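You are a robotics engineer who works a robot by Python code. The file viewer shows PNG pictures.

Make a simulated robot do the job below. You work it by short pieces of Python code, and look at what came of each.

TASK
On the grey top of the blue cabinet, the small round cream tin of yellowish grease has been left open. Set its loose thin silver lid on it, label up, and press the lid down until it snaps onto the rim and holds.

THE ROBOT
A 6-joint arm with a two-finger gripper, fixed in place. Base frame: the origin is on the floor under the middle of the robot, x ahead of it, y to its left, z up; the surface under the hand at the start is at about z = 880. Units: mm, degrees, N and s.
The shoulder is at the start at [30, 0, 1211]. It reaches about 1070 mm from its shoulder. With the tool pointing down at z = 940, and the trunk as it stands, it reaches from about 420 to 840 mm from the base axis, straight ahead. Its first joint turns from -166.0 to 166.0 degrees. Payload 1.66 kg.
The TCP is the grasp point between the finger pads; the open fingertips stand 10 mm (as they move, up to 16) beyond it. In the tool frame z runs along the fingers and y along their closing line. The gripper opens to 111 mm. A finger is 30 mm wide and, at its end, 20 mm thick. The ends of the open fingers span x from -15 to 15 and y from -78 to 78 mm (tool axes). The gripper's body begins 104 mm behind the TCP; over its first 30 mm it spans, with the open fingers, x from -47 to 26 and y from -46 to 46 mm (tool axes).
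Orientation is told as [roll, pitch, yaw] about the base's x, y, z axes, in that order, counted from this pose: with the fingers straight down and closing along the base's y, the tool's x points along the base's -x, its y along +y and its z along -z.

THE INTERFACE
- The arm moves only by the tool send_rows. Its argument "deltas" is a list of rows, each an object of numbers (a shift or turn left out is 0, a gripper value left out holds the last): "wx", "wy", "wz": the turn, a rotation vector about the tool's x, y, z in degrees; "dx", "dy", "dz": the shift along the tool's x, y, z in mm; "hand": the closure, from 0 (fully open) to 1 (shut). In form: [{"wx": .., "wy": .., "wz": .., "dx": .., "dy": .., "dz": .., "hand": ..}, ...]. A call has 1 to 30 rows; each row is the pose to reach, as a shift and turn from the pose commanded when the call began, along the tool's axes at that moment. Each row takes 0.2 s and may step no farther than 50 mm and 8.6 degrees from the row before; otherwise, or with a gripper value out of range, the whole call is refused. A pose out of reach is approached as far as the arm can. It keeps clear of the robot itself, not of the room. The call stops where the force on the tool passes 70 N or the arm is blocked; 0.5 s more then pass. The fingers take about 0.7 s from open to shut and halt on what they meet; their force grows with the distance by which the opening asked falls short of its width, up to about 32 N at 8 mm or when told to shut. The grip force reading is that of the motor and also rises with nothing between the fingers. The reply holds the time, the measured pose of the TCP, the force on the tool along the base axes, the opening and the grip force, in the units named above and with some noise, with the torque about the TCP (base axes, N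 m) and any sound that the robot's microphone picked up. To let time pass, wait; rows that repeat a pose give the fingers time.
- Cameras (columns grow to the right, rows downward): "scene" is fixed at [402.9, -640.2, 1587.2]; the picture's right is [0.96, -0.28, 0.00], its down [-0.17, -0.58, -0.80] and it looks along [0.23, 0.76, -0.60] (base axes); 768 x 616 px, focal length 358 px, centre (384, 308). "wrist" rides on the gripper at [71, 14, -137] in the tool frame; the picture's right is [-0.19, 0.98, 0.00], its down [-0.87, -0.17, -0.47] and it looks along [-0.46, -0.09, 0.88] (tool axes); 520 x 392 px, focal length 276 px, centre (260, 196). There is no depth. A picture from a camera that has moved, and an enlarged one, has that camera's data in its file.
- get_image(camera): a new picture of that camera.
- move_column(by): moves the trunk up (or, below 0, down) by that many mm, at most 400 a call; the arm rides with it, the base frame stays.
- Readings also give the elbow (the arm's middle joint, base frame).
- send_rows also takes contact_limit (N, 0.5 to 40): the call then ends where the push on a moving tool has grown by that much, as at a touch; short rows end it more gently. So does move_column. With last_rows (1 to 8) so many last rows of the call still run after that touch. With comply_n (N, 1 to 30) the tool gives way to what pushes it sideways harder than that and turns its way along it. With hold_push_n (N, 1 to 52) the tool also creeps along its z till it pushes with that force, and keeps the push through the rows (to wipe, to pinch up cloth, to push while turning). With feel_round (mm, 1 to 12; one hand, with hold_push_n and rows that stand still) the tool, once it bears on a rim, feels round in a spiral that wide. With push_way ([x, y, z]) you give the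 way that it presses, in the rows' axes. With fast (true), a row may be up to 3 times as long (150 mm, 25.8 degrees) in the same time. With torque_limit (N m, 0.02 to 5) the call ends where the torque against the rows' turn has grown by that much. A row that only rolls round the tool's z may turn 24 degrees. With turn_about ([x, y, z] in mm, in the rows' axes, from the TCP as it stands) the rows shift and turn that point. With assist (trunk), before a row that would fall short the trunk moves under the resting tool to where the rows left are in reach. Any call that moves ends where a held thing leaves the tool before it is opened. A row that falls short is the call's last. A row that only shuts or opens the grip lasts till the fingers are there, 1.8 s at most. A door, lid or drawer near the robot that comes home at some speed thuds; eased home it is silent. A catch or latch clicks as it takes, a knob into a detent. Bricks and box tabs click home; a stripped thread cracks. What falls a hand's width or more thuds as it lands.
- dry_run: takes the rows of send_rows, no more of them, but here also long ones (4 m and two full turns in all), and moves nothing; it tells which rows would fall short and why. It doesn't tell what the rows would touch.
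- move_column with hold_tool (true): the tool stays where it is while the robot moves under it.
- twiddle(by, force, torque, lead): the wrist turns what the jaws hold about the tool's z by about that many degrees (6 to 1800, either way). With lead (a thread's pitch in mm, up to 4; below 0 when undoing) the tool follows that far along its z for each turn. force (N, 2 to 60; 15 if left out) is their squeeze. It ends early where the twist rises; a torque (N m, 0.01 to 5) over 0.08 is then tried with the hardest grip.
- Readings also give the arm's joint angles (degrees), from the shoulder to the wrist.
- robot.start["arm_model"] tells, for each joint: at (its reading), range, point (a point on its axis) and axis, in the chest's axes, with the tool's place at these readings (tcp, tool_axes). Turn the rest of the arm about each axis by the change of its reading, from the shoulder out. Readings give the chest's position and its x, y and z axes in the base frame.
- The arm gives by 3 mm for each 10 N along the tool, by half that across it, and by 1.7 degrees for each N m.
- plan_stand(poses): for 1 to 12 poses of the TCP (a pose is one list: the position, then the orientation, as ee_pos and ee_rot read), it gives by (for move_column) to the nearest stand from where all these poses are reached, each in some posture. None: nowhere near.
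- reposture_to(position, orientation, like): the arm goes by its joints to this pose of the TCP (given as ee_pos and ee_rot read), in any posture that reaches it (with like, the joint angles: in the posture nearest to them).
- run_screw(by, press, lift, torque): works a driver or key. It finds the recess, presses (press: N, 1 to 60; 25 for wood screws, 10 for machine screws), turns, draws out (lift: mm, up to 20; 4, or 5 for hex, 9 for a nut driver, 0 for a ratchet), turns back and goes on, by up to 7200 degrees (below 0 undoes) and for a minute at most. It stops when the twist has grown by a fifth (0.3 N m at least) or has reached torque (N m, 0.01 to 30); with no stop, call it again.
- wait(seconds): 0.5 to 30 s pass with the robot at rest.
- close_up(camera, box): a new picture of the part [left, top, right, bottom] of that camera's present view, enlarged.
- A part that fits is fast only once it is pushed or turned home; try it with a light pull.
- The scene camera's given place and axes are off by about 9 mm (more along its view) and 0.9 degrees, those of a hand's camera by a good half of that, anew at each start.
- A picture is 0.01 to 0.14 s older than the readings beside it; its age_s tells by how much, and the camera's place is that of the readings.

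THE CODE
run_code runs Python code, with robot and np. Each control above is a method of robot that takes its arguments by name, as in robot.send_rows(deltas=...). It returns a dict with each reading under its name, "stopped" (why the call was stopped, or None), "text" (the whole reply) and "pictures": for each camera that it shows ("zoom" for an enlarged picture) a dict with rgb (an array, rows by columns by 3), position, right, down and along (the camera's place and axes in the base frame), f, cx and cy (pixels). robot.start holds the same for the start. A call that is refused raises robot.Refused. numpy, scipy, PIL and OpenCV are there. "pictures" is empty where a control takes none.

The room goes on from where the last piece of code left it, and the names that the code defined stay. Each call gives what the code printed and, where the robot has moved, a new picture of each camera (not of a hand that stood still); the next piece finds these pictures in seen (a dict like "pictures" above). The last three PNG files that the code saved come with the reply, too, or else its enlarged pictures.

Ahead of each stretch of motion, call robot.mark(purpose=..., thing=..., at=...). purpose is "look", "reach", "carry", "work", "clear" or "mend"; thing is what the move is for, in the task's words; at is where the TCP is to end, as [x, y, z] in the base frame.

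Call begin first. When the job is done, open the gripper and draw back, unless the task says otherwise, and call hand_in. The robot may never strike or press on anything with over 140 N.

Request:
begin()

```text
The code runs in /workdir/runs/start0.
time: 0.0
ee_pos: [104.8, 400.2, 1114.9]
ee_rot: [0.0, 0.0, 0.0]
ft_force: [1.0, -0.5, -0.1]
moment: [0.0, 0.01, 0.01]
grip_width: 110.9
grip_force: 0.0
joint angles: [-79.3, 6.0, 0.0, 129.2, 0.0, 90.0, 79.3]
elbow: [34.5, 38.5, 1581.5]
trunk travel left (down, up): [-209.0, 381.0]
chest position: [-0.7, -0.7, 1211.1]
chest axes: [[1.0, 0.0004, 0.0], [-0.0004, 1.0, 0.0], [0.0, 0.0, 1.0]]
at 0 s; pictures: scene, wrist
```

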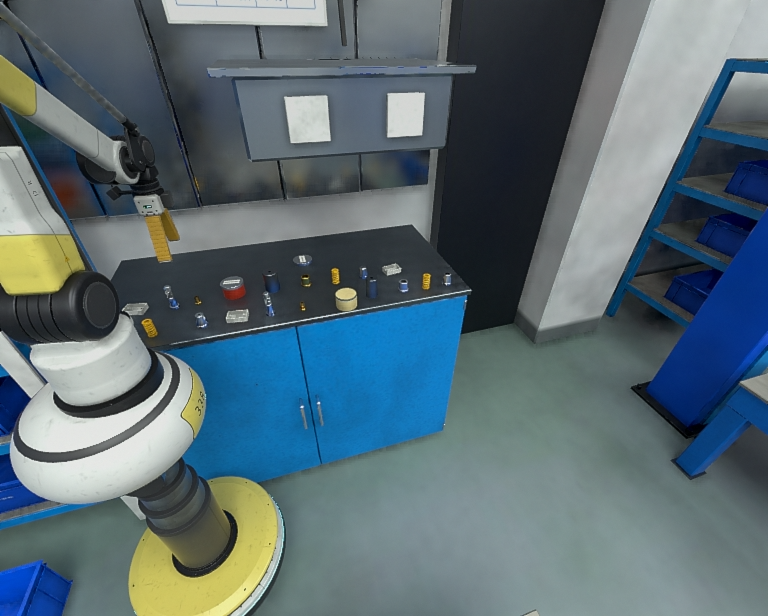

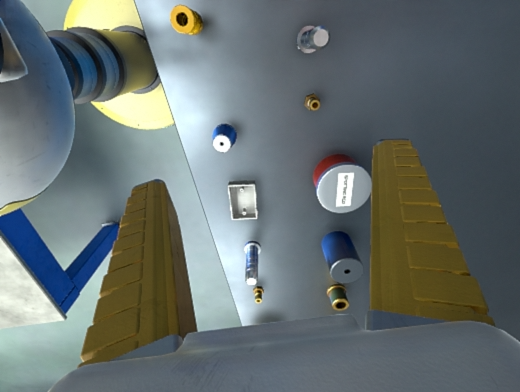

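```python
from PIL import Image
print(robot.start.keys())
print(robot.start['arm_model'])
for k,v in robot.start['pictures'].items():
    print(k,{a:b for a,b in v.items() if a!='rgb'})
z1=robot.close_up(camera='scene',box=[270,230,400,330])
z2=robot.close_up(camera='scene',box=[280,240,328,280])
z3=robot.close_up(camera='scene',box=[322,280,370,320])
for z in (z1,z2,z3):
    p=z['pictures']['zoom']; print(p['rgb'].shape,{a:b for a,b in p.items() if a!='rgb'})
```

```text
dict_keys(['stopped', 'text', 'time', 'ee_pos', 'ee_rot', 'ft_force', 'moment', 'grip_width', 'grip_force', 'joint angles', 'elbow', 'trunk travel left (down, up)', 'chest position', 'chest axes', 'pictures', 'arm_model'])
{'at': [-79.31, 5.97, 0.0, 129.21, 0.0, 90.0, 79.29], 'range': [[-164.0, 164.0], [-52.0, 84.0], [0.0, 0.0], [28.0, 167.0], [-164.0, 164.0], [-115.0, 115.0], [-172.0, 172.0]], 'point': [[30.0, 0.0, -167.5], [30.0, 0.0, 0.0], [32.2, 11.5, 111.7], [37.2, 38.3, 372.4], [86.9, 301.4, 153.9], [105.4, 399.7, 153.9], [105.4, 399.7, 88.9]], 'axis': [[0.0, 0.0, -1.0], [0.0, 0.0, 0.0], [0.0, 0.0, 0.0], [0.0, 0.0, 0.0], [0.1855, 0.9827, 0.0], [-0.9826, 0.1855, 0.0], [0.0001, 0.0, -1.0]], 'slides': [False, False, False, False, False, False, False], 'tcp': [105.5, 399.7, -96.0], 'tool_axes': [[-1.0, -0.0004, -0.0001], [-0.0004, 1.0, 0.0], [0.0001, 0.0, -1.0]]}
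scene {'position': array([ 402.9, -640.2, 1587.2]), 'right': array([ 0.9589, -0.2838,  0.    ]), 'down': array([-0.1715, -0.5794, -0.7968]), 'along': array([ 0.2262,  0.764 , -0.6042]), 'f': 358.1, 'cx': 384.0, 'cy': 308.0, 'age_s': 0.087}
wrist {'position': array([  35. ,  413.5, 1252. ]), 'right': array([0.1881, 0.9821, 0.0012]), 'down': array([ 0.8658, -0.1663,  0.472 ]), 'along': array([ 0.4637, -0.0878, -0.8816]), 'f': 276.4, 'cx': 260.0, 'cy': 196.0, 'age_s': 0.039}
(616, 768, 3) {'position': array([ 402.9, -640.2, 1587.2]), 'right': array([ 0.9589, -0.2838,  0.    ]), 'down': array([-0.1715, -0.5794, -0.7968]), 'along': array([ 0.2262,  0.764 , -0.6042]), 'f': 2115.4, 'cx': 673.5, 'cy': 473.4, 'age_s': 0.087}
(616, 768, 3) {'position': array([ 402.9, -640.2, 1587.2]), 'right': array([ 0.9589, -0.2838,  0.    ]), 'down': array([-0.1715, -0.5794, -0.7968]), 'along': array([ 0.2262,  0.764 , -0.6042]), 'f': 5514.3, 'cx': 1616.0, 'cy': 1047.2, 'age_s': 0.087}
(616, 768, 3) {'position': array([ 402.9, -640.2, 1587.2]), 'right': array([ 0.9589, -0.2838,  0.    ]), 'down': array([-0.1715, -0.5794, -0.7968]), 'along': array([ 0.2262,  0.764 , -0.6042]), 'f': 5514.3, 'cx': 969.2, 'cy': 431.2, 'age_s': 0.087}
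at 0 s; pictures: 002_zoom.png, 003_zoom.png, 004_zoom.png
```

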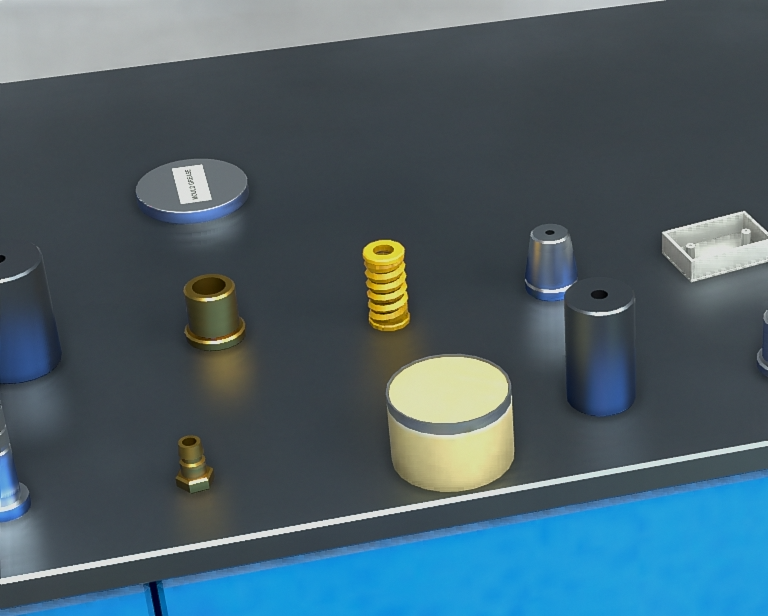

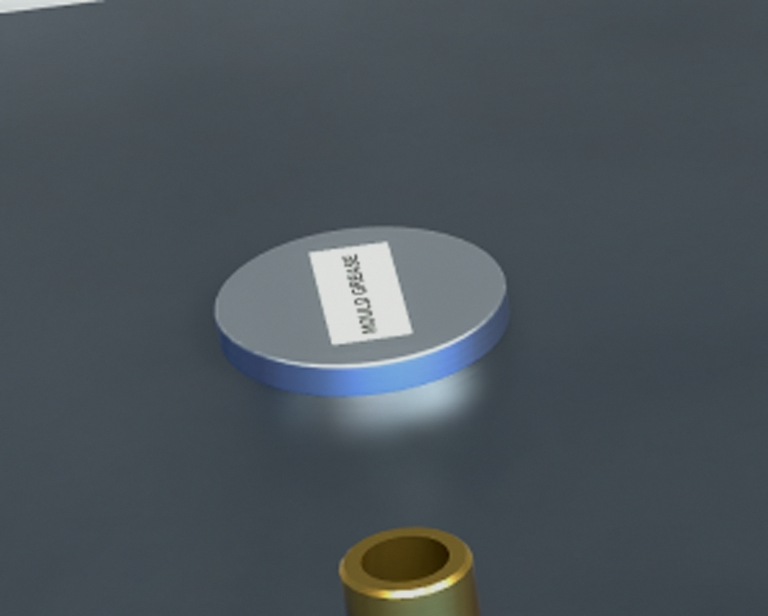

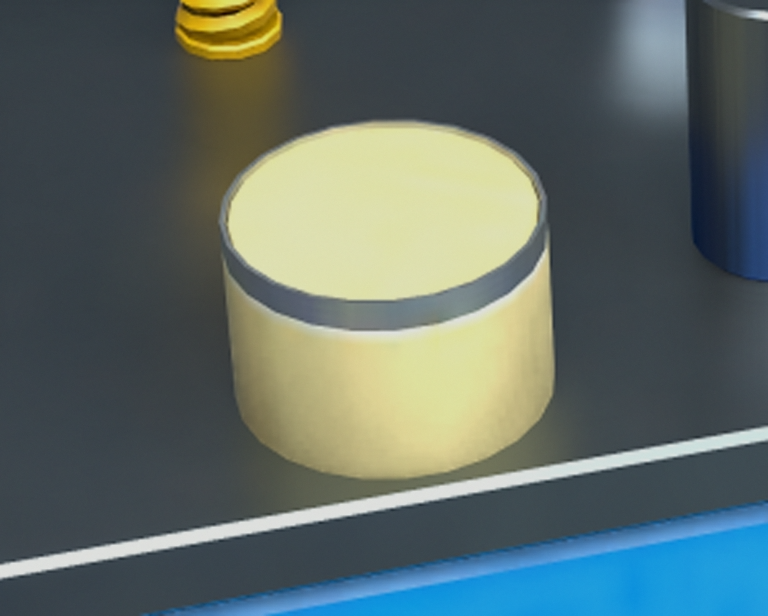

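```python
def ray(p,u,v):
    d=p['along']+p['right']*(u-p['cx'])/p['f']+p['down']*(v-p['cy'])/p['f']
    return d/np.linalg.norm(d)
def hit(p,u,v,z):
    d=ray(p,u,v); return p['position']+d*(z-p['position'][2])/d[2]
def proj(p,X):
    X=np.atleast_2d(X)-p['position']
    return np.c_[p['cx']+p['f']*(X@p['right'])/(X@p['along']),p['cy']+p['f']*(X@p['down'])/(X@p['along'])]
P2=z2['pictures']['zoom'];P3=z3['pictures']['zoom'];P1=z1['pictures']['zoom']
np.set_printoptions(precision=2,suppress=True)
print('lid',hit(P2,361,296,887),hit(P2,216,310,887),hit(P2,507,283,887))
print('tin bottom front',hit(P3,395,479,880))
for h in (910,915,920,925):
    print(h,'tin top',hit(P3,384,211,h),hit(P3,220,220,h),hit(P3,548,203,h),hit(P3,388,301,h))
S0=robot.start['pictures']['scene'];W0=robot.start['pictures']['wrist']
z4=robot.close_up(camera='scene',box=[150,250,290,350])
z5=robot.close_up(camera='wrist',box=[190,100,400,320])
P4=z4['pictures']['zoom'];P5=z5['pictures']['zoom']
```

```text
lid [447.15 641.84 887.  ] [410.89 645.05 887.  ] [483.9  637.99 887.  ]
tin bottom front [547.4  272.32 880.  ]
910 tin top [558.23 326.72 910.  ] [523.88 333.37 910.  ] [592.65 319.66 910.  ] [552.34 294.06 910.  ]
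915 tin top [557.08 319.58 915.  ] [522.99 326.18 915.  ] [591.25 312.58 915.  ] [551.24 287.16 915.  ]
920 tin top [555.93 312.44 920.  ] [522.09 318.99 920.  ] [589.84 305.49 920.  ] [550.14 280.26 920.  ]
925 tin top [554.79 305.3  925.  ] [521.2  311.81 925.  ] [588.44 298.4  925.  ] [549.03 273.36 925.  ]
at 0 s; pictures: 005_zoom.png, 006_zoom.png
```

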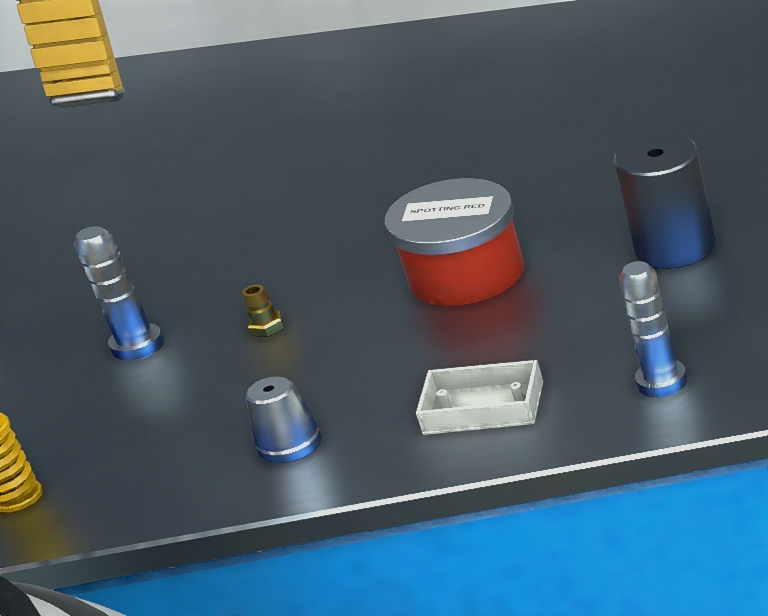

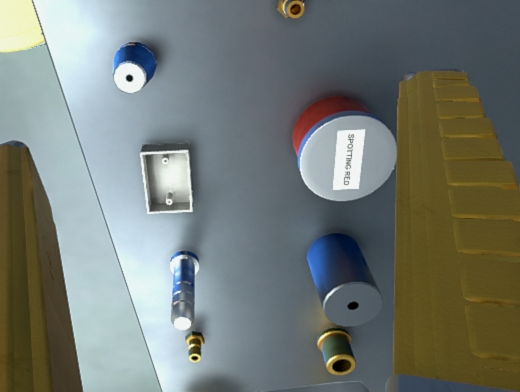

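```python
def tri(obs):
    A=np.zeros((3,3));b=np.zeros(3)
    for p,u,v in obs:
        d=ray(p,u,v);M=np.eye(3)-np.outer(d,d);A+=M;b+=M@p['position']
    X=np.linalg.solve(A,b)
    return X,[ (np.eye(3)-np.outer(ray(p,u,v),ray(p,u,v)))@(X-p['position']) for p,u,v in obs]
pairs={'cone':[(P4,268.5,388),(P5,129.5,78)],'red':[(P4,448,209),(P5,348.5,159.5)],'cyl':[(P4,655.5,152.5),(P5,353,305.5)],'nip':[(P4,253,289.5),(P5,296,9)],'bush':[(P1,209,287),(P5,341,367)],'nip2':[(P1,189,441),(P5,195,358.5)]}
for k,o in pairs.items(): print(k,*tri(o))
for yaw in (0,30,60,90,-30,-60,-90):
    print(yaw,robot.plan_stand(poses=[[447,642,892,0,0,yaw],[447,642,1000,0,0,yaw],[555,305,930,0,0,yaw],[555,305,1050,0,0,yaw]])['text'])
```

```text
cone [117.85 342.75 916.86] [array([11.13,  4.87,  2.18]), array([-11.13,  -4.87,  -2.18])]
red [205.15 486.01 931.09] [array([7.15, 4.29, 5.06]), array([-7.15, -4.29, -5.06])]
cyl [329.62 480.07 951.68] [array([3.84, 2.87, 4.55]), array([-3.84, -2.87, -4.55])]
nip [ 94.59 461.68 908.8 ] [array([11.37,  5.31,  3.21]), array([-11.37,  -5.31,  -3.21])]
bush [445.11 474.07 915.18] [array([3.25, 2.65, 4.54]), array([-3.25, -2.65, -4.54])]
nip2 [417.8  334.28 904.84] [array([4.23, 2.87, 4.13]), array([-4.23, -2.87, -4.13])]
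0 by: 0.0
30 by: 0.0
60 by: 0.0
90 by: 0.0
-30 by: 0.0
-60 by: 0.0
-90 by: 0.0
at 0 s; pictures: scene, wrist
```

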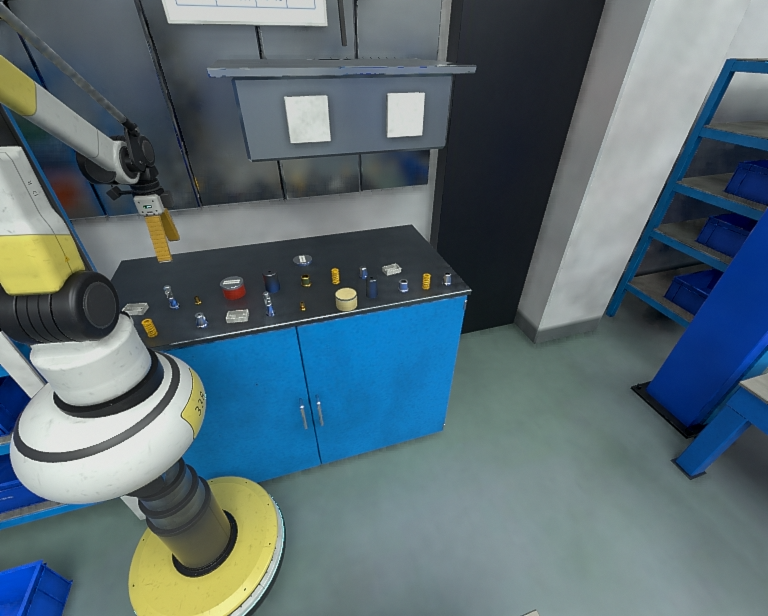

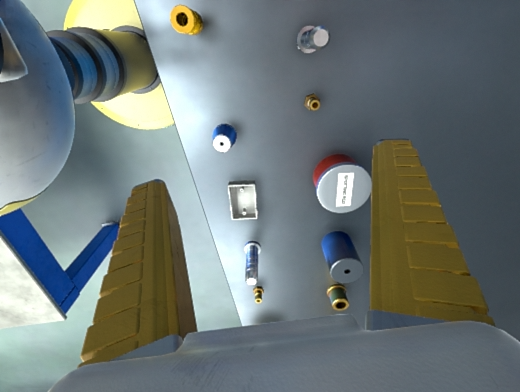

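```python
for uv in [(412,226),(122,261),(470,290),(160,347)]: print(uv,hit(S0,*uv,880))
def hity(p,u,v,y):
    d=ray(p,u,v); return p['position']+d*(y-p['position'][1])/d[1]
for y in (600,700,780,830):
    print(y,[hity(S0,*uv,y) for uv in [(250,160),(445,147),(208,70),(476,67),(233,78),(453,75)]])
za=robot.close_up(camera='scene',box=[180,30,500,280])
zb=robot.close_up(camera='scene',box=[60,110,250,275])
zc=robot.close_up(camera='scene',box=[130,215,200,270])
```

```text
(412, 226) [973.78 826.18 880.  ]
(122, 261) [-238.11  842.77  880.  ]
(470, 290) [985.94 268.6  880.  ]
(160, 347) [  1.4  258.84 880.  ]
600 [array([ 333.9 ,  600.  , 1279.97]), array([ 995.78,  600.  , 1274.7 ]), array([ 276.72,  600.  , 1515.37]), array([1077.45,  600.  , 1509.24]), array([ 335.76,  600.  , 1495.92]), array([ 999.48,  600.  , 1489.29])]
700 [array([ 328.34,  700.  , 1255.2 ]), array([1043.58,  700.  , 1249.51]), array([ 266.55,  700.  , 1509.58]), array([1131.84,  700.  , 1502.95]), array([ 330.34,  700.  , 1488.56]), array([1047.58,  700.  , 1481.4 ])]
780 [array([ 323.88,  780.  , 1235.38]), array([1081.82,  780.  , 1229.35]), array([ 258.41,  780.  , 1504.94]), array([1175.35,  780.  , 1497.92]), array([ 326.01,  780.  , 1482.67]), array([1086.07,  780.  , 1475.08])]
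830 [array([ 321.1,  830. , 1223. ]), array([1105.73,  830.  , 1216.75]), array([ 253.32,  830.  , 1502.05]), array([1202.55,  830.  , 1494.78]), array([ 323.3 ,  830.  , 1478.99]), array([1110.12,  830.  , 1471.14])]
at 0 s; pictures: 015_zoom.png, 016_zoom.png, 017_zoom.png
```

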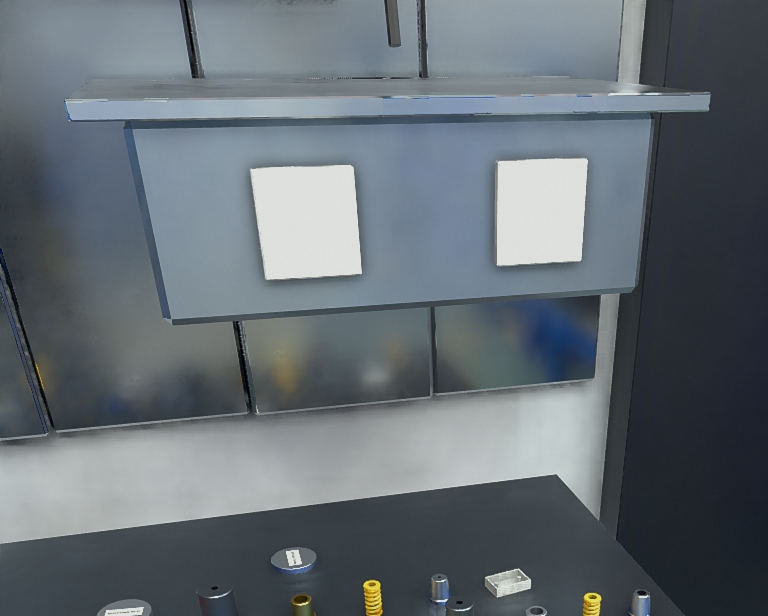

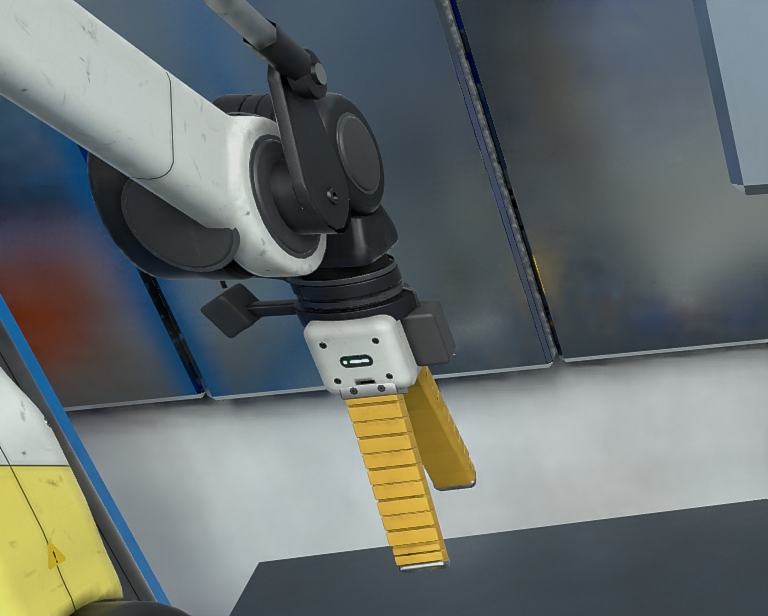

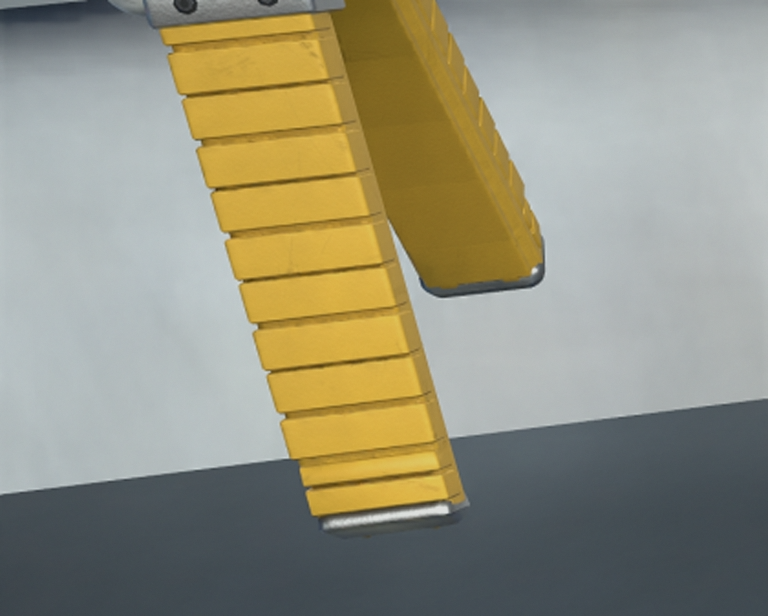

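```python
from scipy.spatial.transform import Rotation as Rot
R0=np.diag([-1.,1,-1])
def Rof(rpy): return Rot.from_euler('xyz',rpy,degrees=True).as_matrix()@R0
cmd={'p':np.array(robot.start['ee_pos'],float),'R':Rof(robot.start['ee_rot']),'h':0.0}
def mkrows(poses):
    rows=[]
    for p,R,h in poses:
        d=cmd['R'].T@(np.array(p)-cmd['p']); w=Rot.from_matrix(cmd['R'].T@R).as_rotvec(degrees=True)
        r=dict(dx=float(d[0]),dy=float(d[1]),dz=float(d[2]),wx=float(w[0]),wy=float(w[1]),wz=float(w[2]))
        if h is not None: r['hand']=float(h)
        rows.append(r)
    return rows
def ease(n):
    t=np.arange(1,n+1)/n; return (1-np.cos(np.pi*t))/2
def line(p,rpy=None,h=None,n=10):
    R1=cmd['R'] if rpy is None else Rof(rpy)
    w=Rot.from_matrix(cmd['R'].T@R1).as_rotvec()
    return [(cmd['p']+s*(np.array(p)-cmd['p']),cmd['R']@Rot.from_rotvec(w*s).as_matrix(),h) for s in ease(n)]
log=[]
def send(poses,**kw):
    r=robot.send_rows(deltas=mkrows(poses),**kw)
    if r['stopped'] or 'hold_push_n' in kw:
        cmd['p']=np.array(r['ee_pos'],float)
    else:
        cmd['p']=np.array(poses[-1][0],float)
    cmd['R']=poses[-1][1]
    log.append(r); print(r['text']); return r
poses=line([440,635,1005],[0,0,45],None,15)
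print(robot.dry_run(deltas=mkrows(poses+[([455,660,890],Rof([0,0,45]),None),([455,660,990],Rof([0,0,45]),None),([555,305,990],Rof([0,0,45]),None),([555,305,925],Rof([0,0,45]),None)]))['text'])
```

```text
every row is in reach
at 0 s; pictures: scene, wrist
```

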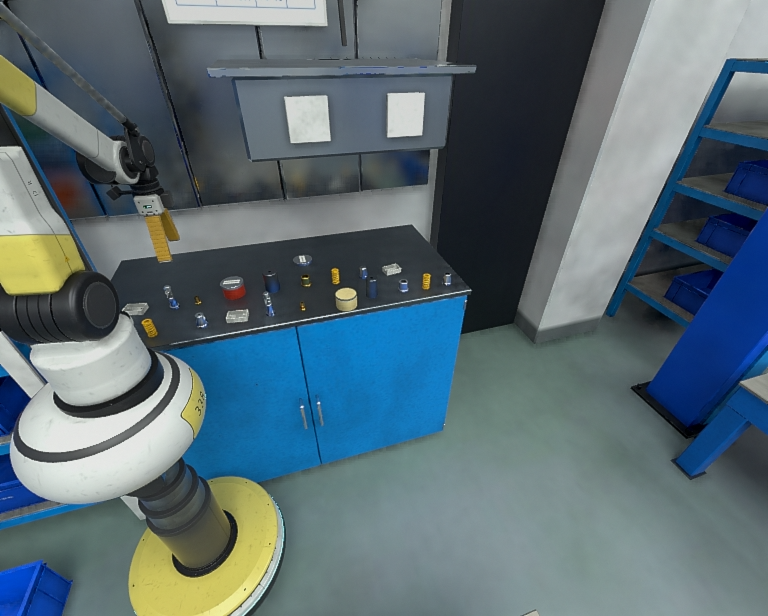

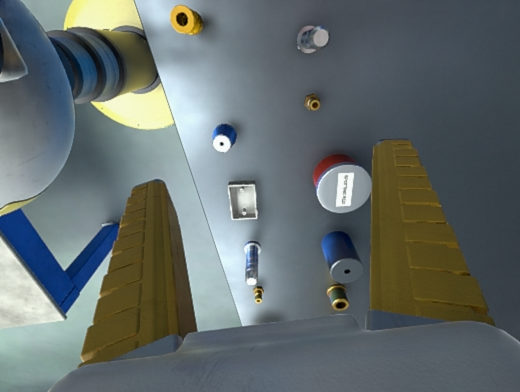

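```python
import cv2
def mosaic(k=4):
    W,H=520,392; big=np.zeros((H*k,W*k,3),np.uint8); meta=None; ps=[]
    for j in range(k):
        for i in range(k):
            p=robot.close_up(camera='wrist',box=[i*W/k,j*H/k,(i+1)*W/k,(j+1)*H/k])['pictures']['zoom']
            big[j*H:(j+1)*H,i*W:(i+1)*W]=p['rgb']; ps.append(p)
            if meta is None: meta=dict(p)
    meta['rgb']=big
    for key in ('position','right','down','along'): meta[key]=np.mean([q[key] for q in ps],0)
    return meta
def save(p,name): Image.fromarray(p['rgb'] if isinstance(p,dict) else p).save(name)
M0=mosaic(); print({a:b for a,b in M0.items() if a!='rgb'})
robot.mark(purpose='reach',thing='thin silver lid',at=[450,648,895])
r1=send(poses)
M1=mosaic(); print({a:b for a,b in M1.items() if a!='rgb'})
save(M0,'m0.png');save(M1,'m1.png')
```

```text
{'position': array([  35. ,  413.5, 1252. ]), 'right': array([0.19, 0.98, 0.  ]), 'down': array([ 0.87, -0.17,  0.47]), 'along': array([ 0.46, -0.09, -0.88]), 'f': 1105.8, 'cx': 1040.0, 'cy': 784.0, 'age_s': 0.039}
time: 3.3
ee_pos: [303.3, 542.4, 1047.6]
ee_rot: [0.0, 0.5, 28.3]
ft_force: [0.4, 0.3, 0.4]
moment: [-0.02, 0.0, 0.02]
grip_width: 110.9
grip_force: 0.1
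joint angles: [-63.1, 38.3, 0.0, 126.9, 0.4, 90.5, 34.9]
elbow: [136.1, 206.6, 1502.9]
joints allow a turn about the tool's z of: [130.0, -200.0]
the wrist leant on something, up to 46 N
trunk travel left (down, up): [-209.0, 381.0]
chest position: [-0.4, -0.4, 1211.1]
chest axes: [[1.0, 0.0, -0.0003], [0.0, 1.0, -0.0003], [0.0003, 0.0003, 1.0]]
stops so far: 1
stopped in row 11: the arm was blocked (hand on something outside); the commanded pose is now the measured one
{'position': array([ 235.3,  521. , 1185.8]), 'right': array([-0.3 ,  0.95, -0.  ]), 'down': array([0.85, 0.27, 0.46]), 'along': array([ 0.44,  0.14, -0.89]), 'f': 1105.8, 'cx': 1040.0, 'cy': 784.0, 'age_s': 0.026}
at 3 s; pictures: scene, wrist
```

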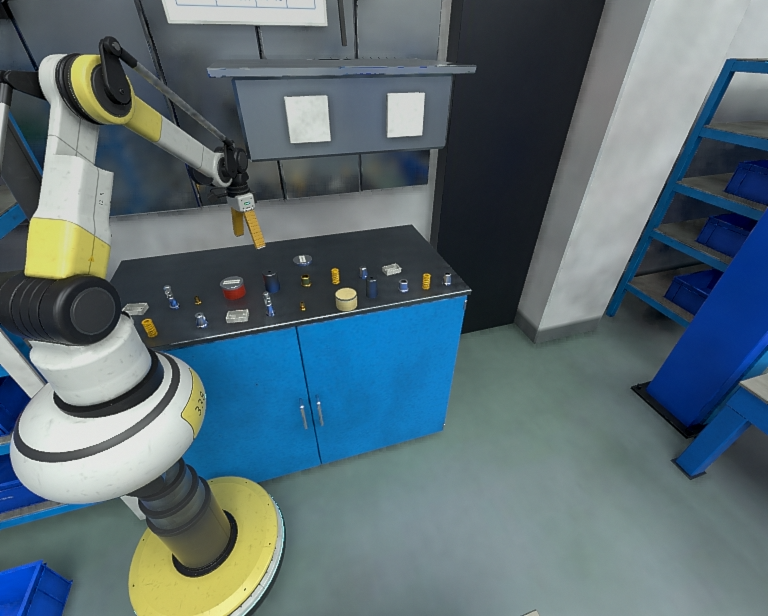

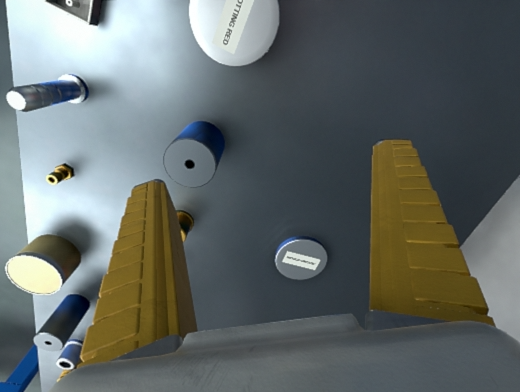

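```python
cmd['R']=Rof(r1['ee_rot'])
za=robot.close_up(camera='scene',box=[180,110,330,230])
zb=robot.close_up(camera='scene',box=[180,30,500,280])
save(za['pictures']['zoom'],'a.png');save(zb['pictures']['zoom'],'b.png');save(M1,'m1.png')
```

```text
at 3 s; pictures: a.png, b.png
```

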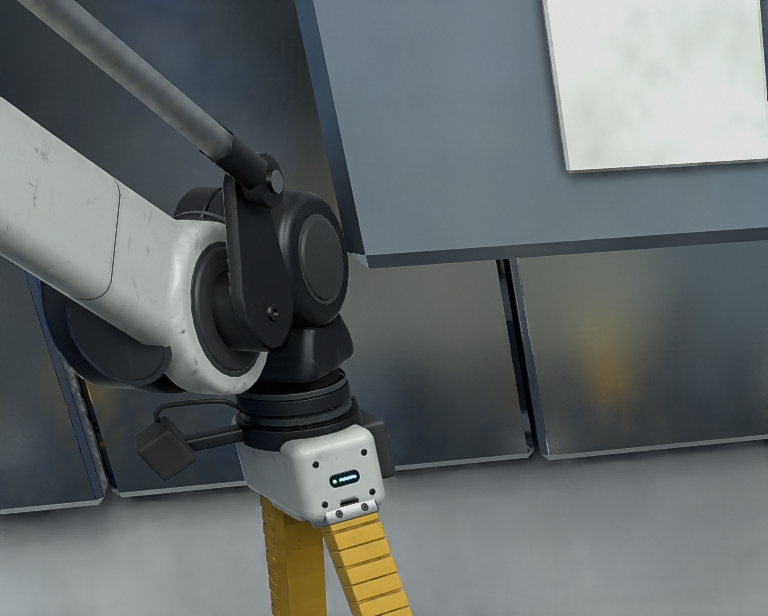

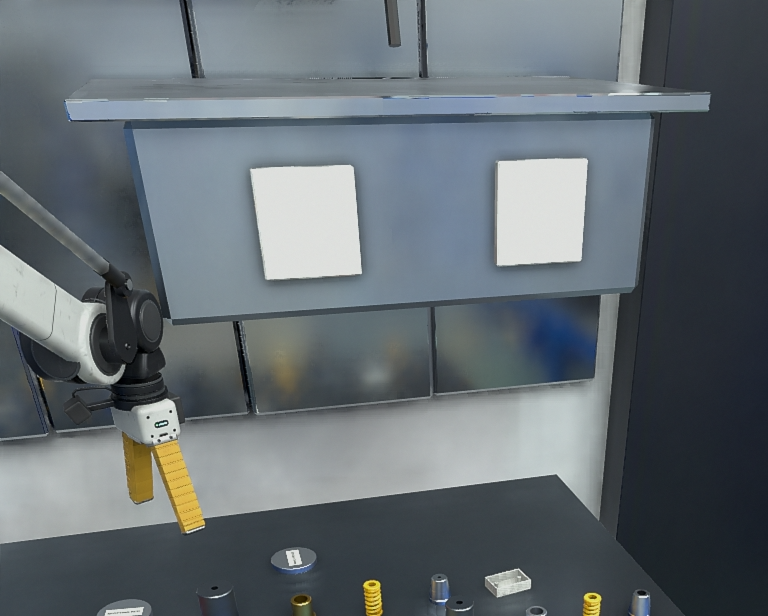

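View /workdir/runs/start0/m1.png

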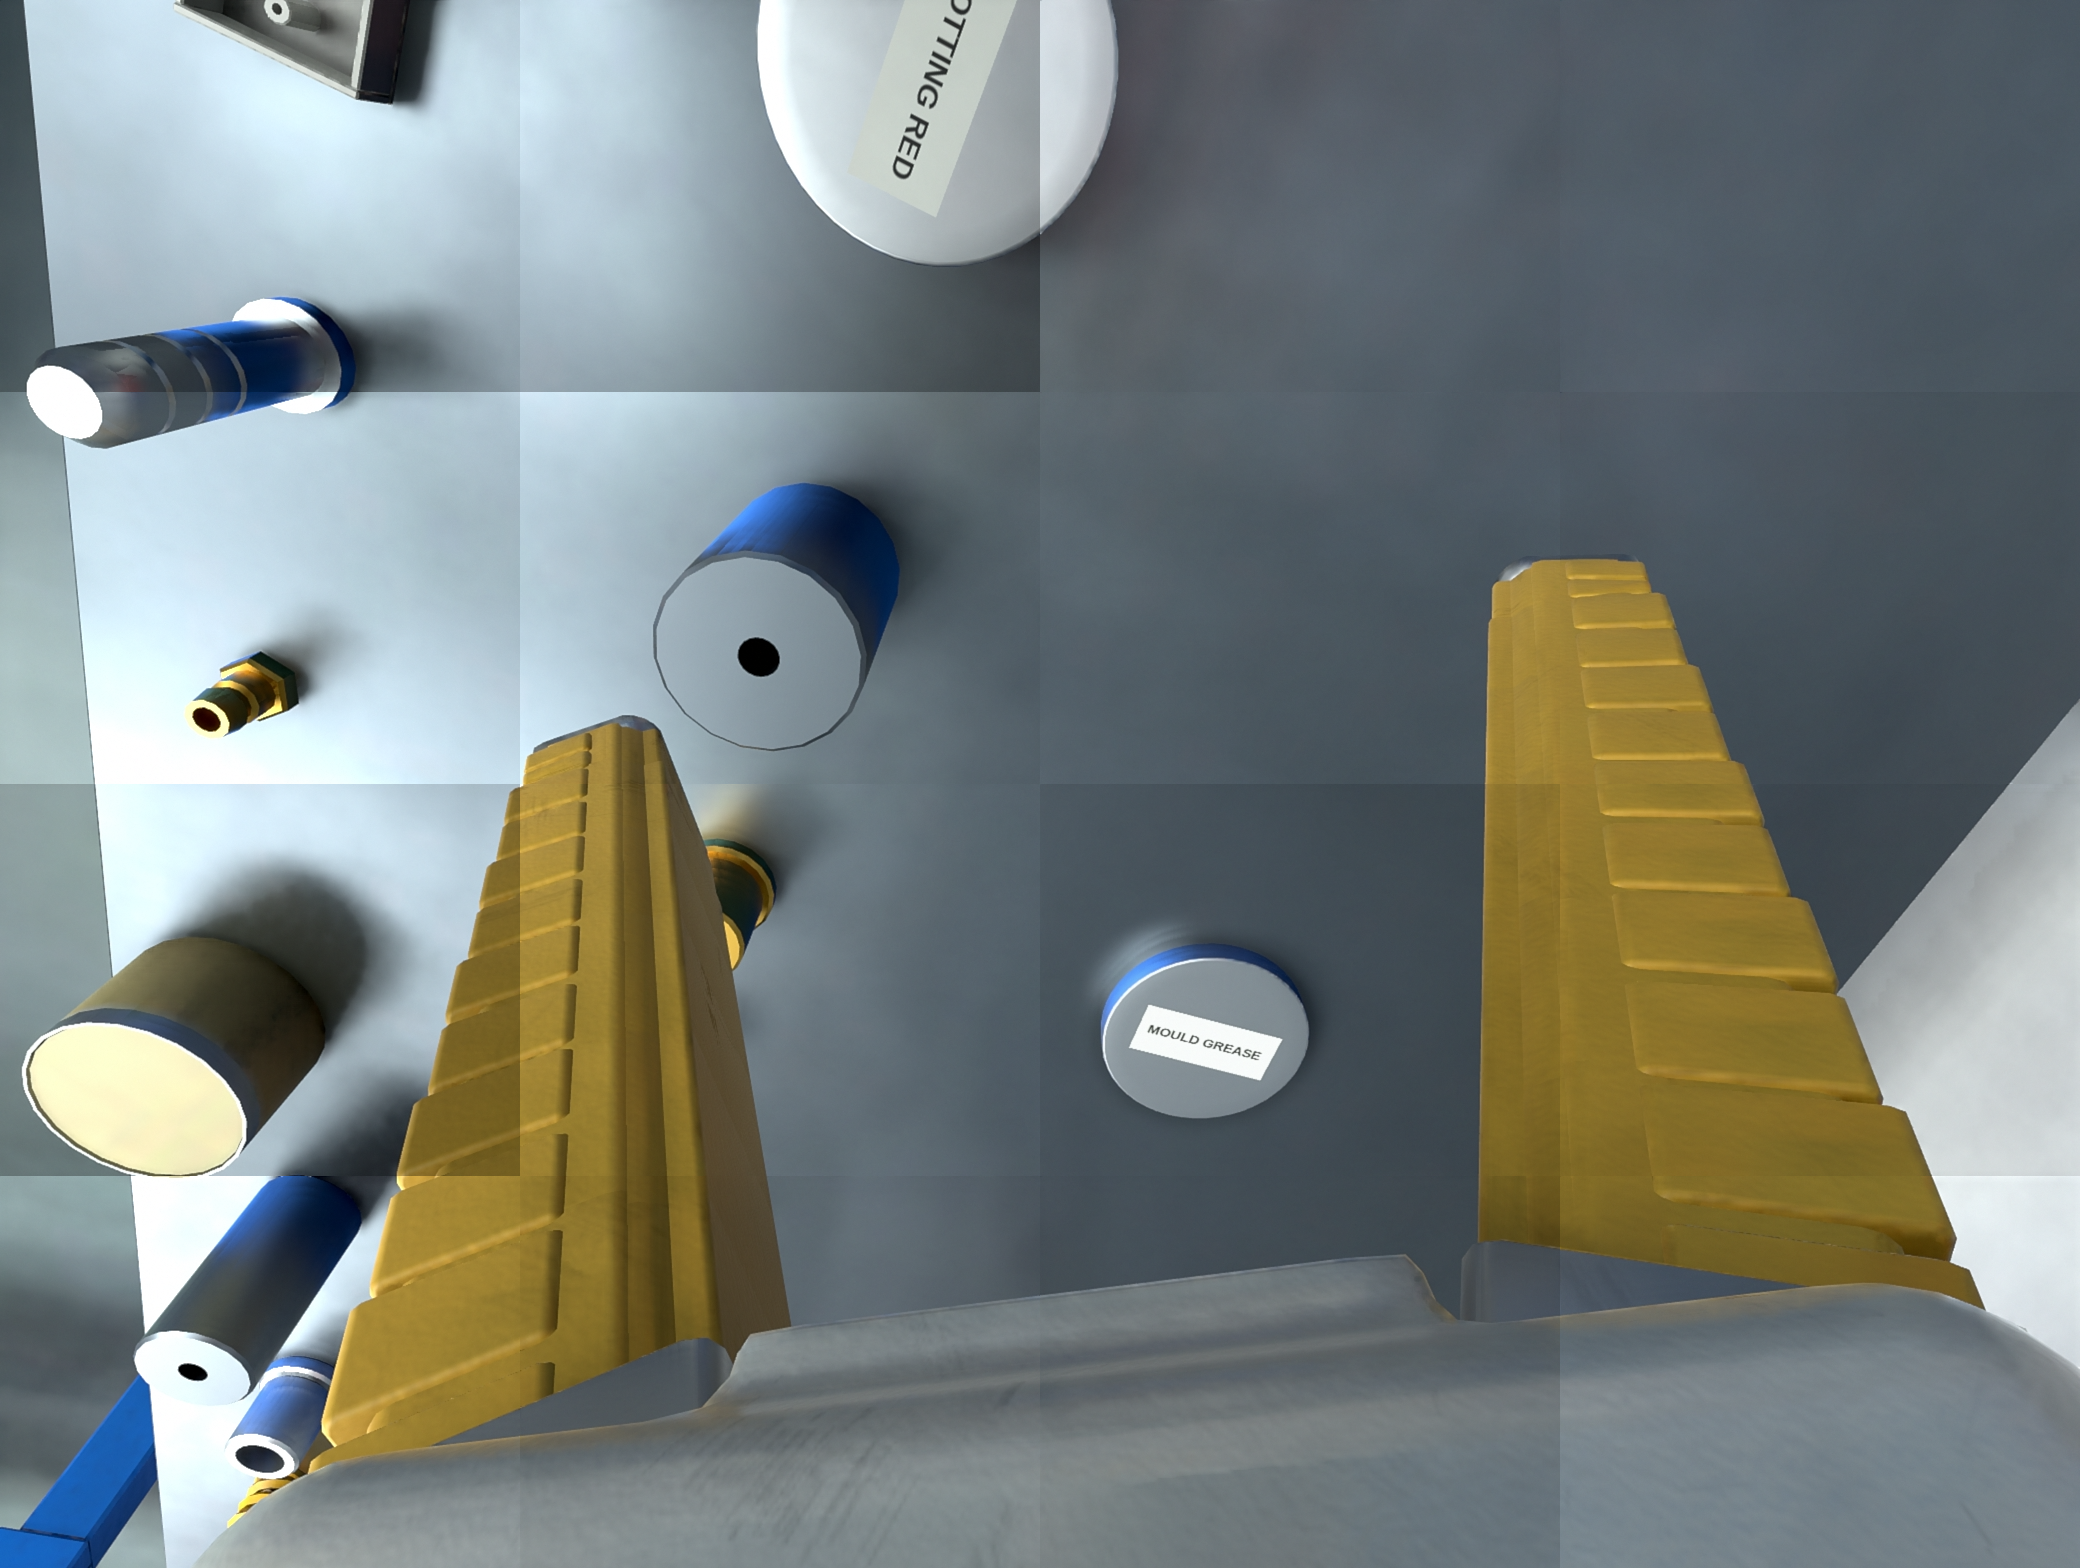

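View /workdir/runs/start0/m0.png

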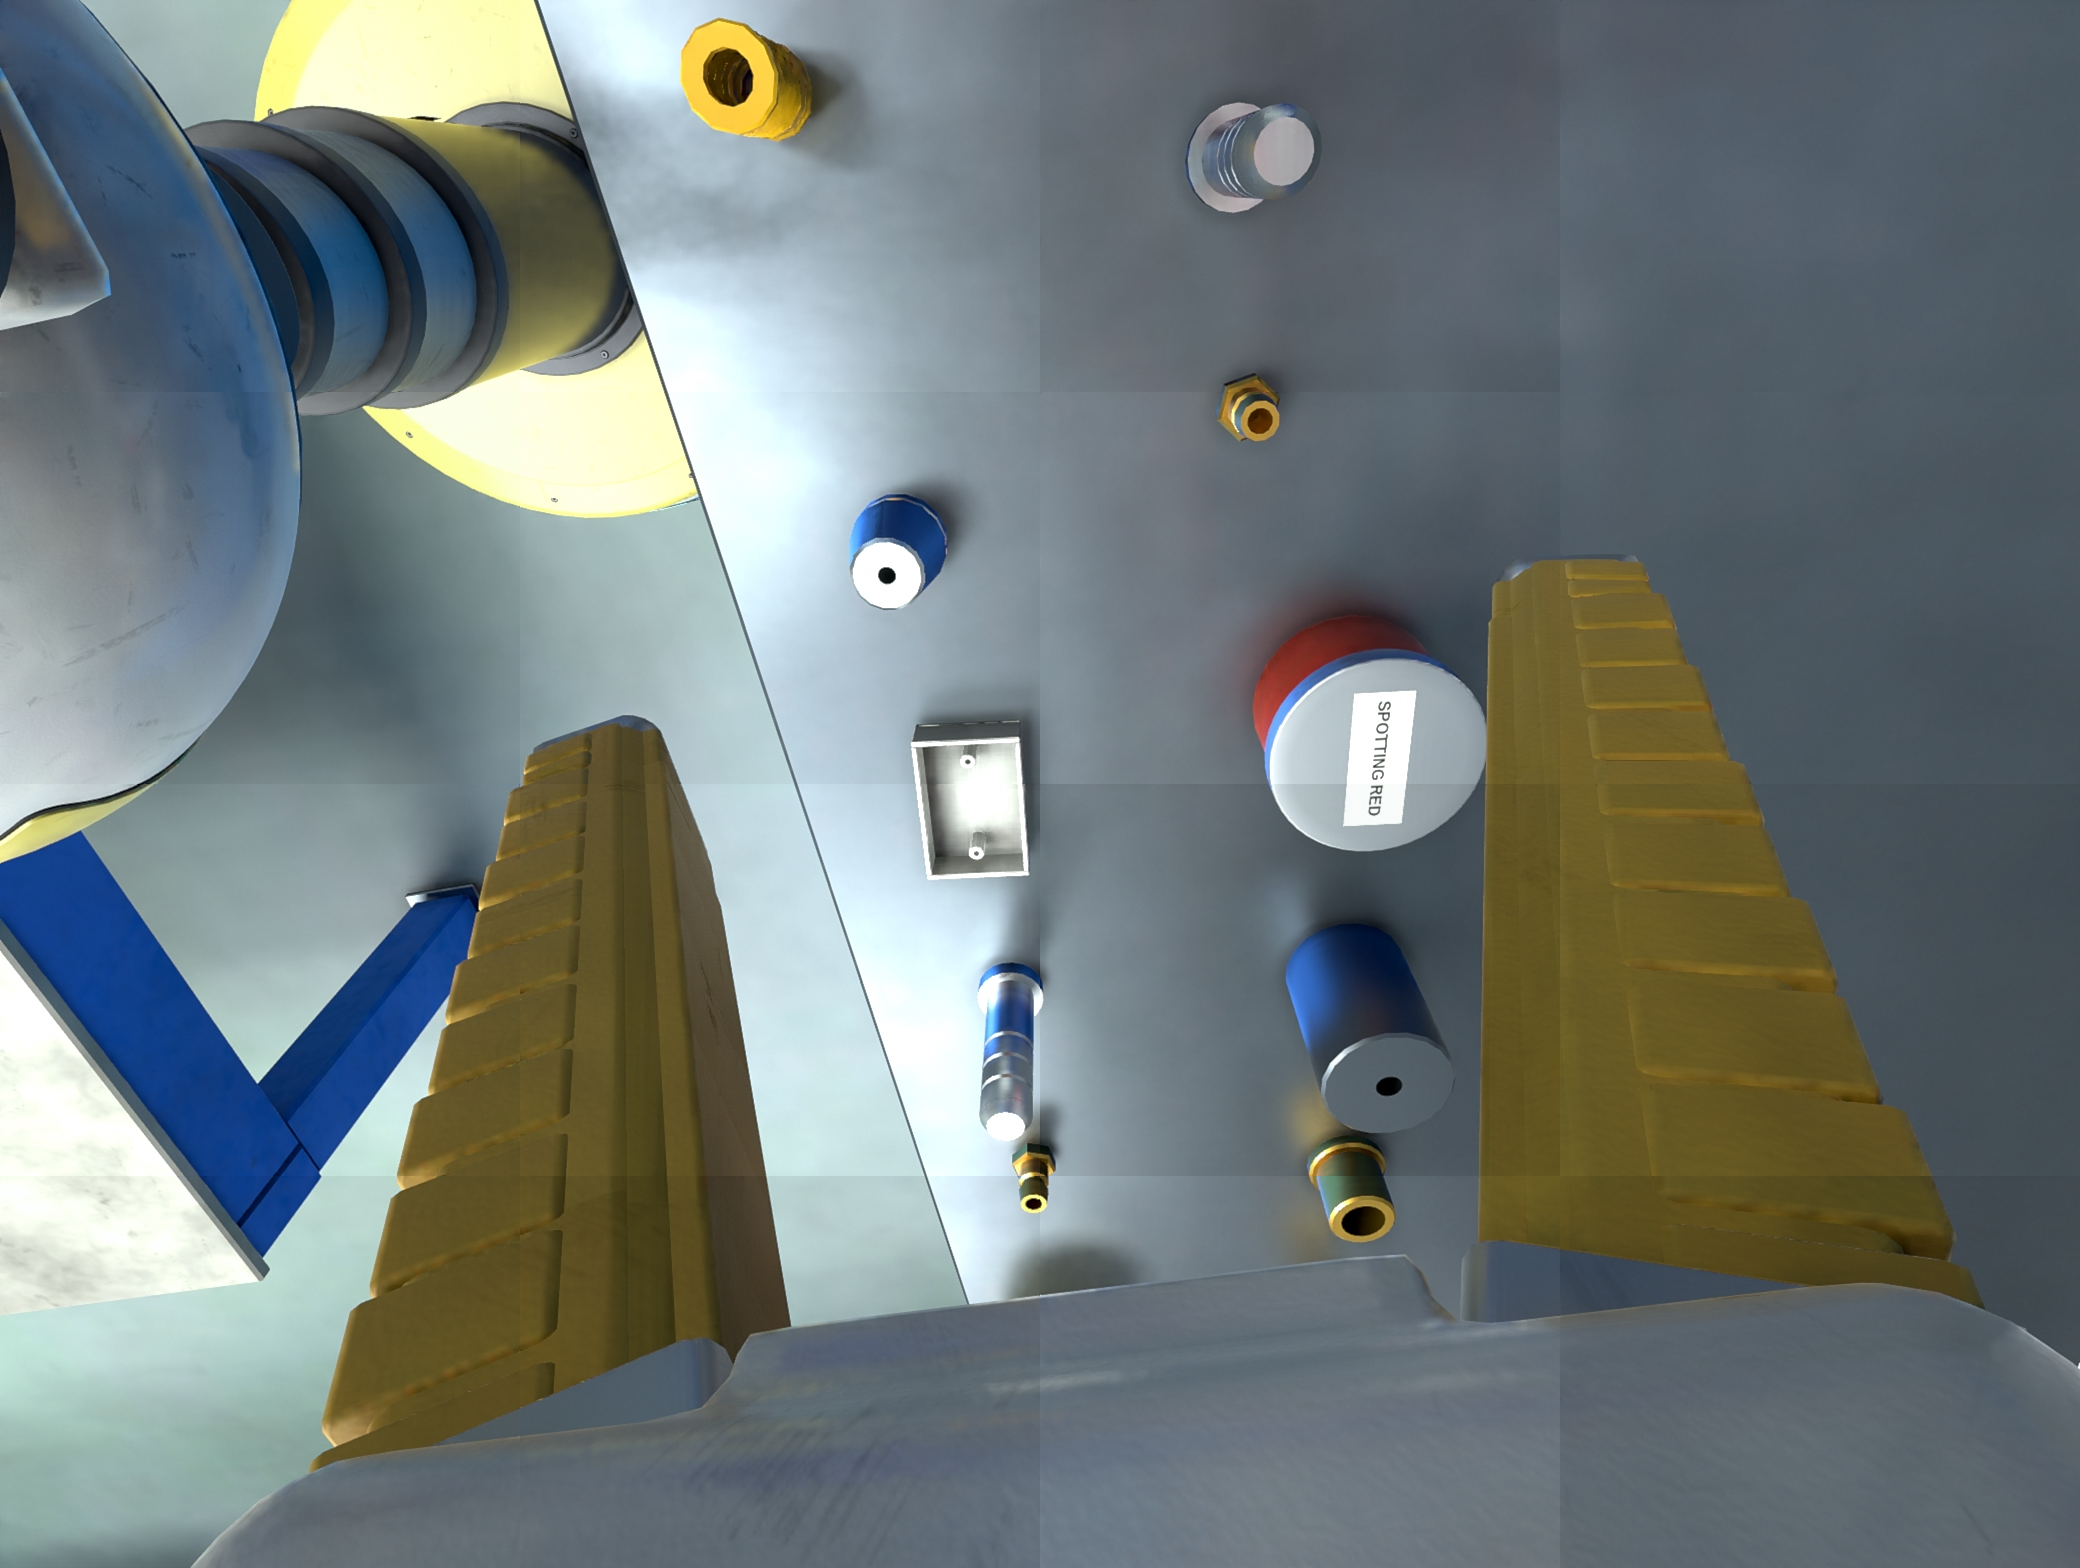

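```python
from scipy.optimize import least_squares
PA=za['pictures']['zoom']
obs={
'cyl':[(M0,1389,1086),(M1,759,657),(P4,655.5,152.5)],
'nip2':[(M0,1034,1203.5),(M1,207,718.5),(P1,189,441)],
'pin':[(M0,1005.5,1126.5),(M1,64.5,401.5),(P4,636,269)],
'postf':[(M0,976.5,853),(M1,277,9),(P4,516,385)],
'postn':[(M0,967.5,761),(P4,441,392.5)],
'r1':[(M0,1401.5,823.5),(M1,936,217),(P4,493,196)],
'r2':[(M0,1343,826.5),(M1,848,172),(P4,491,213)],
'r3':[(M0,1416,690.5),(P4,406,203)],
'r4':[(M0,1354.5,693.5),(P4,402,221.5)],
'cone':[(M0,887,575.5),(P4,268.5,388)],
'nip':[(M0,1260,421),(P4,253,289.5)],
'pin2':[(M0,1284,150.5),(P4,92,234)],
'bush':[(M0,1362,1219.5),(P1,209,287)],
'l1':[(M1,1148.5,1005),(P2,332,345)],
'l2':[(M1,1282,1038.5),(P2,309,252)],
'l3':[(M1,1261,1080),(P2,387,241.5)],
'l4':[(M1,1129,1047),(P2,413,333)],
'cyl2':[(M1,193,1372),(P1,599,294.5)],
}
def is_scene(p): return abs(p['position'][1]+640.2)<0.5
def Cm(p):
    C=np.c_[p['right'],p['down'],p['along']];U,_,Vt=np.linalg.svd(C);return U@Vt
def corr(p,x,e=None):
    c=x[:6] if is_scene(p) else x[6:12]
    if e is not None: c=c+e
    C=Cm(p);q=dict(p);q['position']=p['position']+C@c[:3]
    C2=C@Rot.from_rotvec(c[3:],degrees=True).as_matrix()
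    q['right'],q['down'],q['along']=C2.T
    q['f']=p['f']*(1+(x[12] if is_scene(p) else x[13]))
    return q
def BA(obs,fs=1e-5,verbose=True):
    names=list(obs);X0=np.array([tri(obs[n])[0] for n in names])
    def res(x):
        r=[x[:3]/[6,6,10],x[3:6]/0.6,x[6:9]/3.5,x[9:12]/0.35,x[12:14]/fs];cache={}
        for i,n in enumerate(names):
            X=x[14+3*i:17+3*i]
            for p,u,v in obs[n]:
                if id(p) not in cache: cache[id(p)]=corr(p,x)
                r.append((proj(cache[id(p)],X)[0]-[u,v])/1.0)
        return np.concatenate(r)
    s=least_squares(res,np.r_[np.zeros(14),X0.ravel()],x_scale='jac')
    sd=np.sqrt(np.diag(np.linalg.inv(s.jac.T@s.jac)))
    print('cost',s.cost,'\n',s.x[:12],s.x[12:14]*100,'\n',sd[:14])
    out={n:s.x[14+3*i:17+3*i] for i,n in enumerate(names)}
    if verbose:
      for i,n in enumerate(names): print(n,out[n],sd[14+3*i:17+3*i],[np.round(proj(corr(p,s.x),out[n])[0]-[u,v],1).tolist() for p,u,v in obs[n]])
    return s.x[:14],out
cal,pts=BA(obs)
cal2,pts2=BA(obs,fs=0.02)
```

```text
cost 10.406903144656804 
 [-2.36  1.43 20.56  0.41  0.79  0.19 -5.89  1.92 -1.23 -0.33  0.16 -0.26] [ 0. -0.] 
 [4.87 4.47 7.05 0.17 0.21 0.26 2.03 2.14 3.03 0.18 0.16 0.2  0.   0.  ]
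cyl [347.83 481.39 947.43] [2.28 2.2  3.5 ] [[0.0, 0.4], [0.1, -0.1], [-0.1, 0.4]]
nip2 [432.49 331.15 905.57] [2.84 2.88 3.46] [[-0.4, 0.2], [0.2, 0.3], [-0.6, 0.3]]
pin [331.92 339.81 956.96] [2.43 2.68 3.36] [[-0.1, -0.2], [-0.0, 0.2], [-0.2, -0.1]]
postf [254.38 342.29 891.01] [2.27 2.62 3.49] [[-0.0, 0.5], [0.2, -0.3], [0.2, 0.2]]
postn [214.21 347.46 891.18] [2.18 2.59 3.54] [[-0.1, -0.2], [0.3, -0.3]]
r1 [248.38 495.09 925.88] [1.88 2.   3.56] [[0.2, 0.2], [-0.0, -0.3], [0.6, 0.1]]
r2 [246.07 475.42 925.49] [1.91 2.07 3.54] [[0.6, -0.1], [-0.4, 0.5], [-1.7, 0.9]]
r3 [198.05 500.71 927.03] [1.82 1.94 3.68] [[-0.2, -0.3], [0.4, -0.5]]
r4 [196.17 481.51 925.71] [1.84 2.   3.65] [[-0.1, -0.1], [0.2, -0.2]]
cone [132.44 340.99 917.64] [1.98 2.54 3.55] [[-0.2, -0.3], [0.5, -0.4]]
nip [109.55 462.13 906.21] [1.65 2.01 3.8 ] [[-0.1, -0.2], [0.3, -0.2]]
pin2 [ 38.82 465.25 956.5 ] [1.43 1.89 3.86] [[0.1, 0.1], [-0.3, 0.2]]
bush [462.57 475.3  911.84] [2.8  2.49 3.6 ] [[0.1, 0.1], [-0.1, 0.2]]
l1 [460.5  624.55 887.38] [2.79 2.13 3.87] [[-0.1, -0.6], [0.3, -0.4]]
l2 [460.39 674.24 887.53] [2.81 2.14 3.99] [[0.0, 0.3], [-0.1, 0.2]]
l3 [480.34 674.79 887.27] [2.91 2.18 3.99] [[-0.0, -0.2], [0.1, -0.1]]
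l4 [480.52 624.67 887.35] [2.88 2.18 3.87] [[0.0, 0.2], [-0.1, 0.1]]
cyl2 [666.23 345.69 947.64] [3.69 3.28 3.63] [[-0.0, -0.0], [0.0, -0.1]]
cost 7.811826208489975 
 [-3.13  1.86 10.08  0.61  0.51  0.15 -2.93  2.06 -0.38 -0.18  0.15 -0.27] [ 2.05 -0.57] 
 [4.89 4.62 8.42 0.21 0.28 0.26 2.49 2.36 3.16 0.2  0.19 0.2  0.01 0.01]
cyl [345.47 484.12 949.35] [2.68 2.72 3.61] [[-0.0, 0.3], [0.1, -0.1], [-0.0, 0.2]]
nip2 [429.48 334.68 907.86] [3.31 3.8  3.63] [[-0.4, 0.2], [0.2, 0.4], [-0.7, 0.4]]
pin [329.85 343.31 958.63] [2.73 3.45 3.45] [[0.3, -0.4], [-0.2, 0.0], [0.3, -0.1]]
postf [252.56 345.63 893.24] [2.45 3.42 3.63] [[0.0, 0.7], [0.2, -0.2], [-0.1, 0.4]]
postn [212.65 350.79 893.31] [2.31 3.36 3.66] [[-0.0, -0.0], [0.0, -0.0]]
r1 [246.68 497.73 927.86] [2.13 2.49 3.67] [[0.0, 0.3], [0.1, -0.2], [0.4, 0.1]]
r2 [244.39 478.17 927.47] [2.15 2.6  3.64] [[0.5, 0.0], [-0.3, 0.5], [-1.8, 0.9]]
r3 [196.69 503.44 928.85] [1.97 2.44 3.76] [[-0.2, -0.2], [0.3, -0.4]]
r4 [194.81 484.31 927.56] [1.98 2.53 3.74] [[-0.1, -0.1], [0.1, -0.2]]
cone [131.31 344.27 919.58] [2.03 3.26 3.65] [[-0.2, -0.4], [0.6, -0.4]]
nip [108.57 465.03 908.09] [1.7  2.56 3.89] [[-0.0, -0.0], [0.0, -0.0]]
pin2 [ 38.32 467.99 958.23] [1.44 2.43 3.93] [[-0.0, -0.1], [0.2, -0.1]]
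bush [459.24 478.1  914.14] [3.48 3.   3.74] [[0.0, 0.0], [-0.0, 0.1]]
l1 [457.01 626.22 889.81] [3.55 2.34 4.01] [[-0.0, -0.5], [0.2, -0.3]]
l2 [456.88 675.59 889.9 ] [3.6  2.24 4.12] [[0.0, 0.2], [-0.1, 0.1]]
l3 [476.61 676.09 889.68] [3.76 2.28 4.12] [[-0.0, -0.3], [0.1, -0.2]]
l4 [476.82 626.31 889.82] [3.71 2.39 4.01] [[0.0, 0.2], [-0.1, 0.2]]
cyl2 [661.03 349.39 949.77] [4.81 4.27 3.82] [[-0.0, -0.2], [0.1, -0.3]]
at 3 s; pictures: none, as the robot has not moved
```

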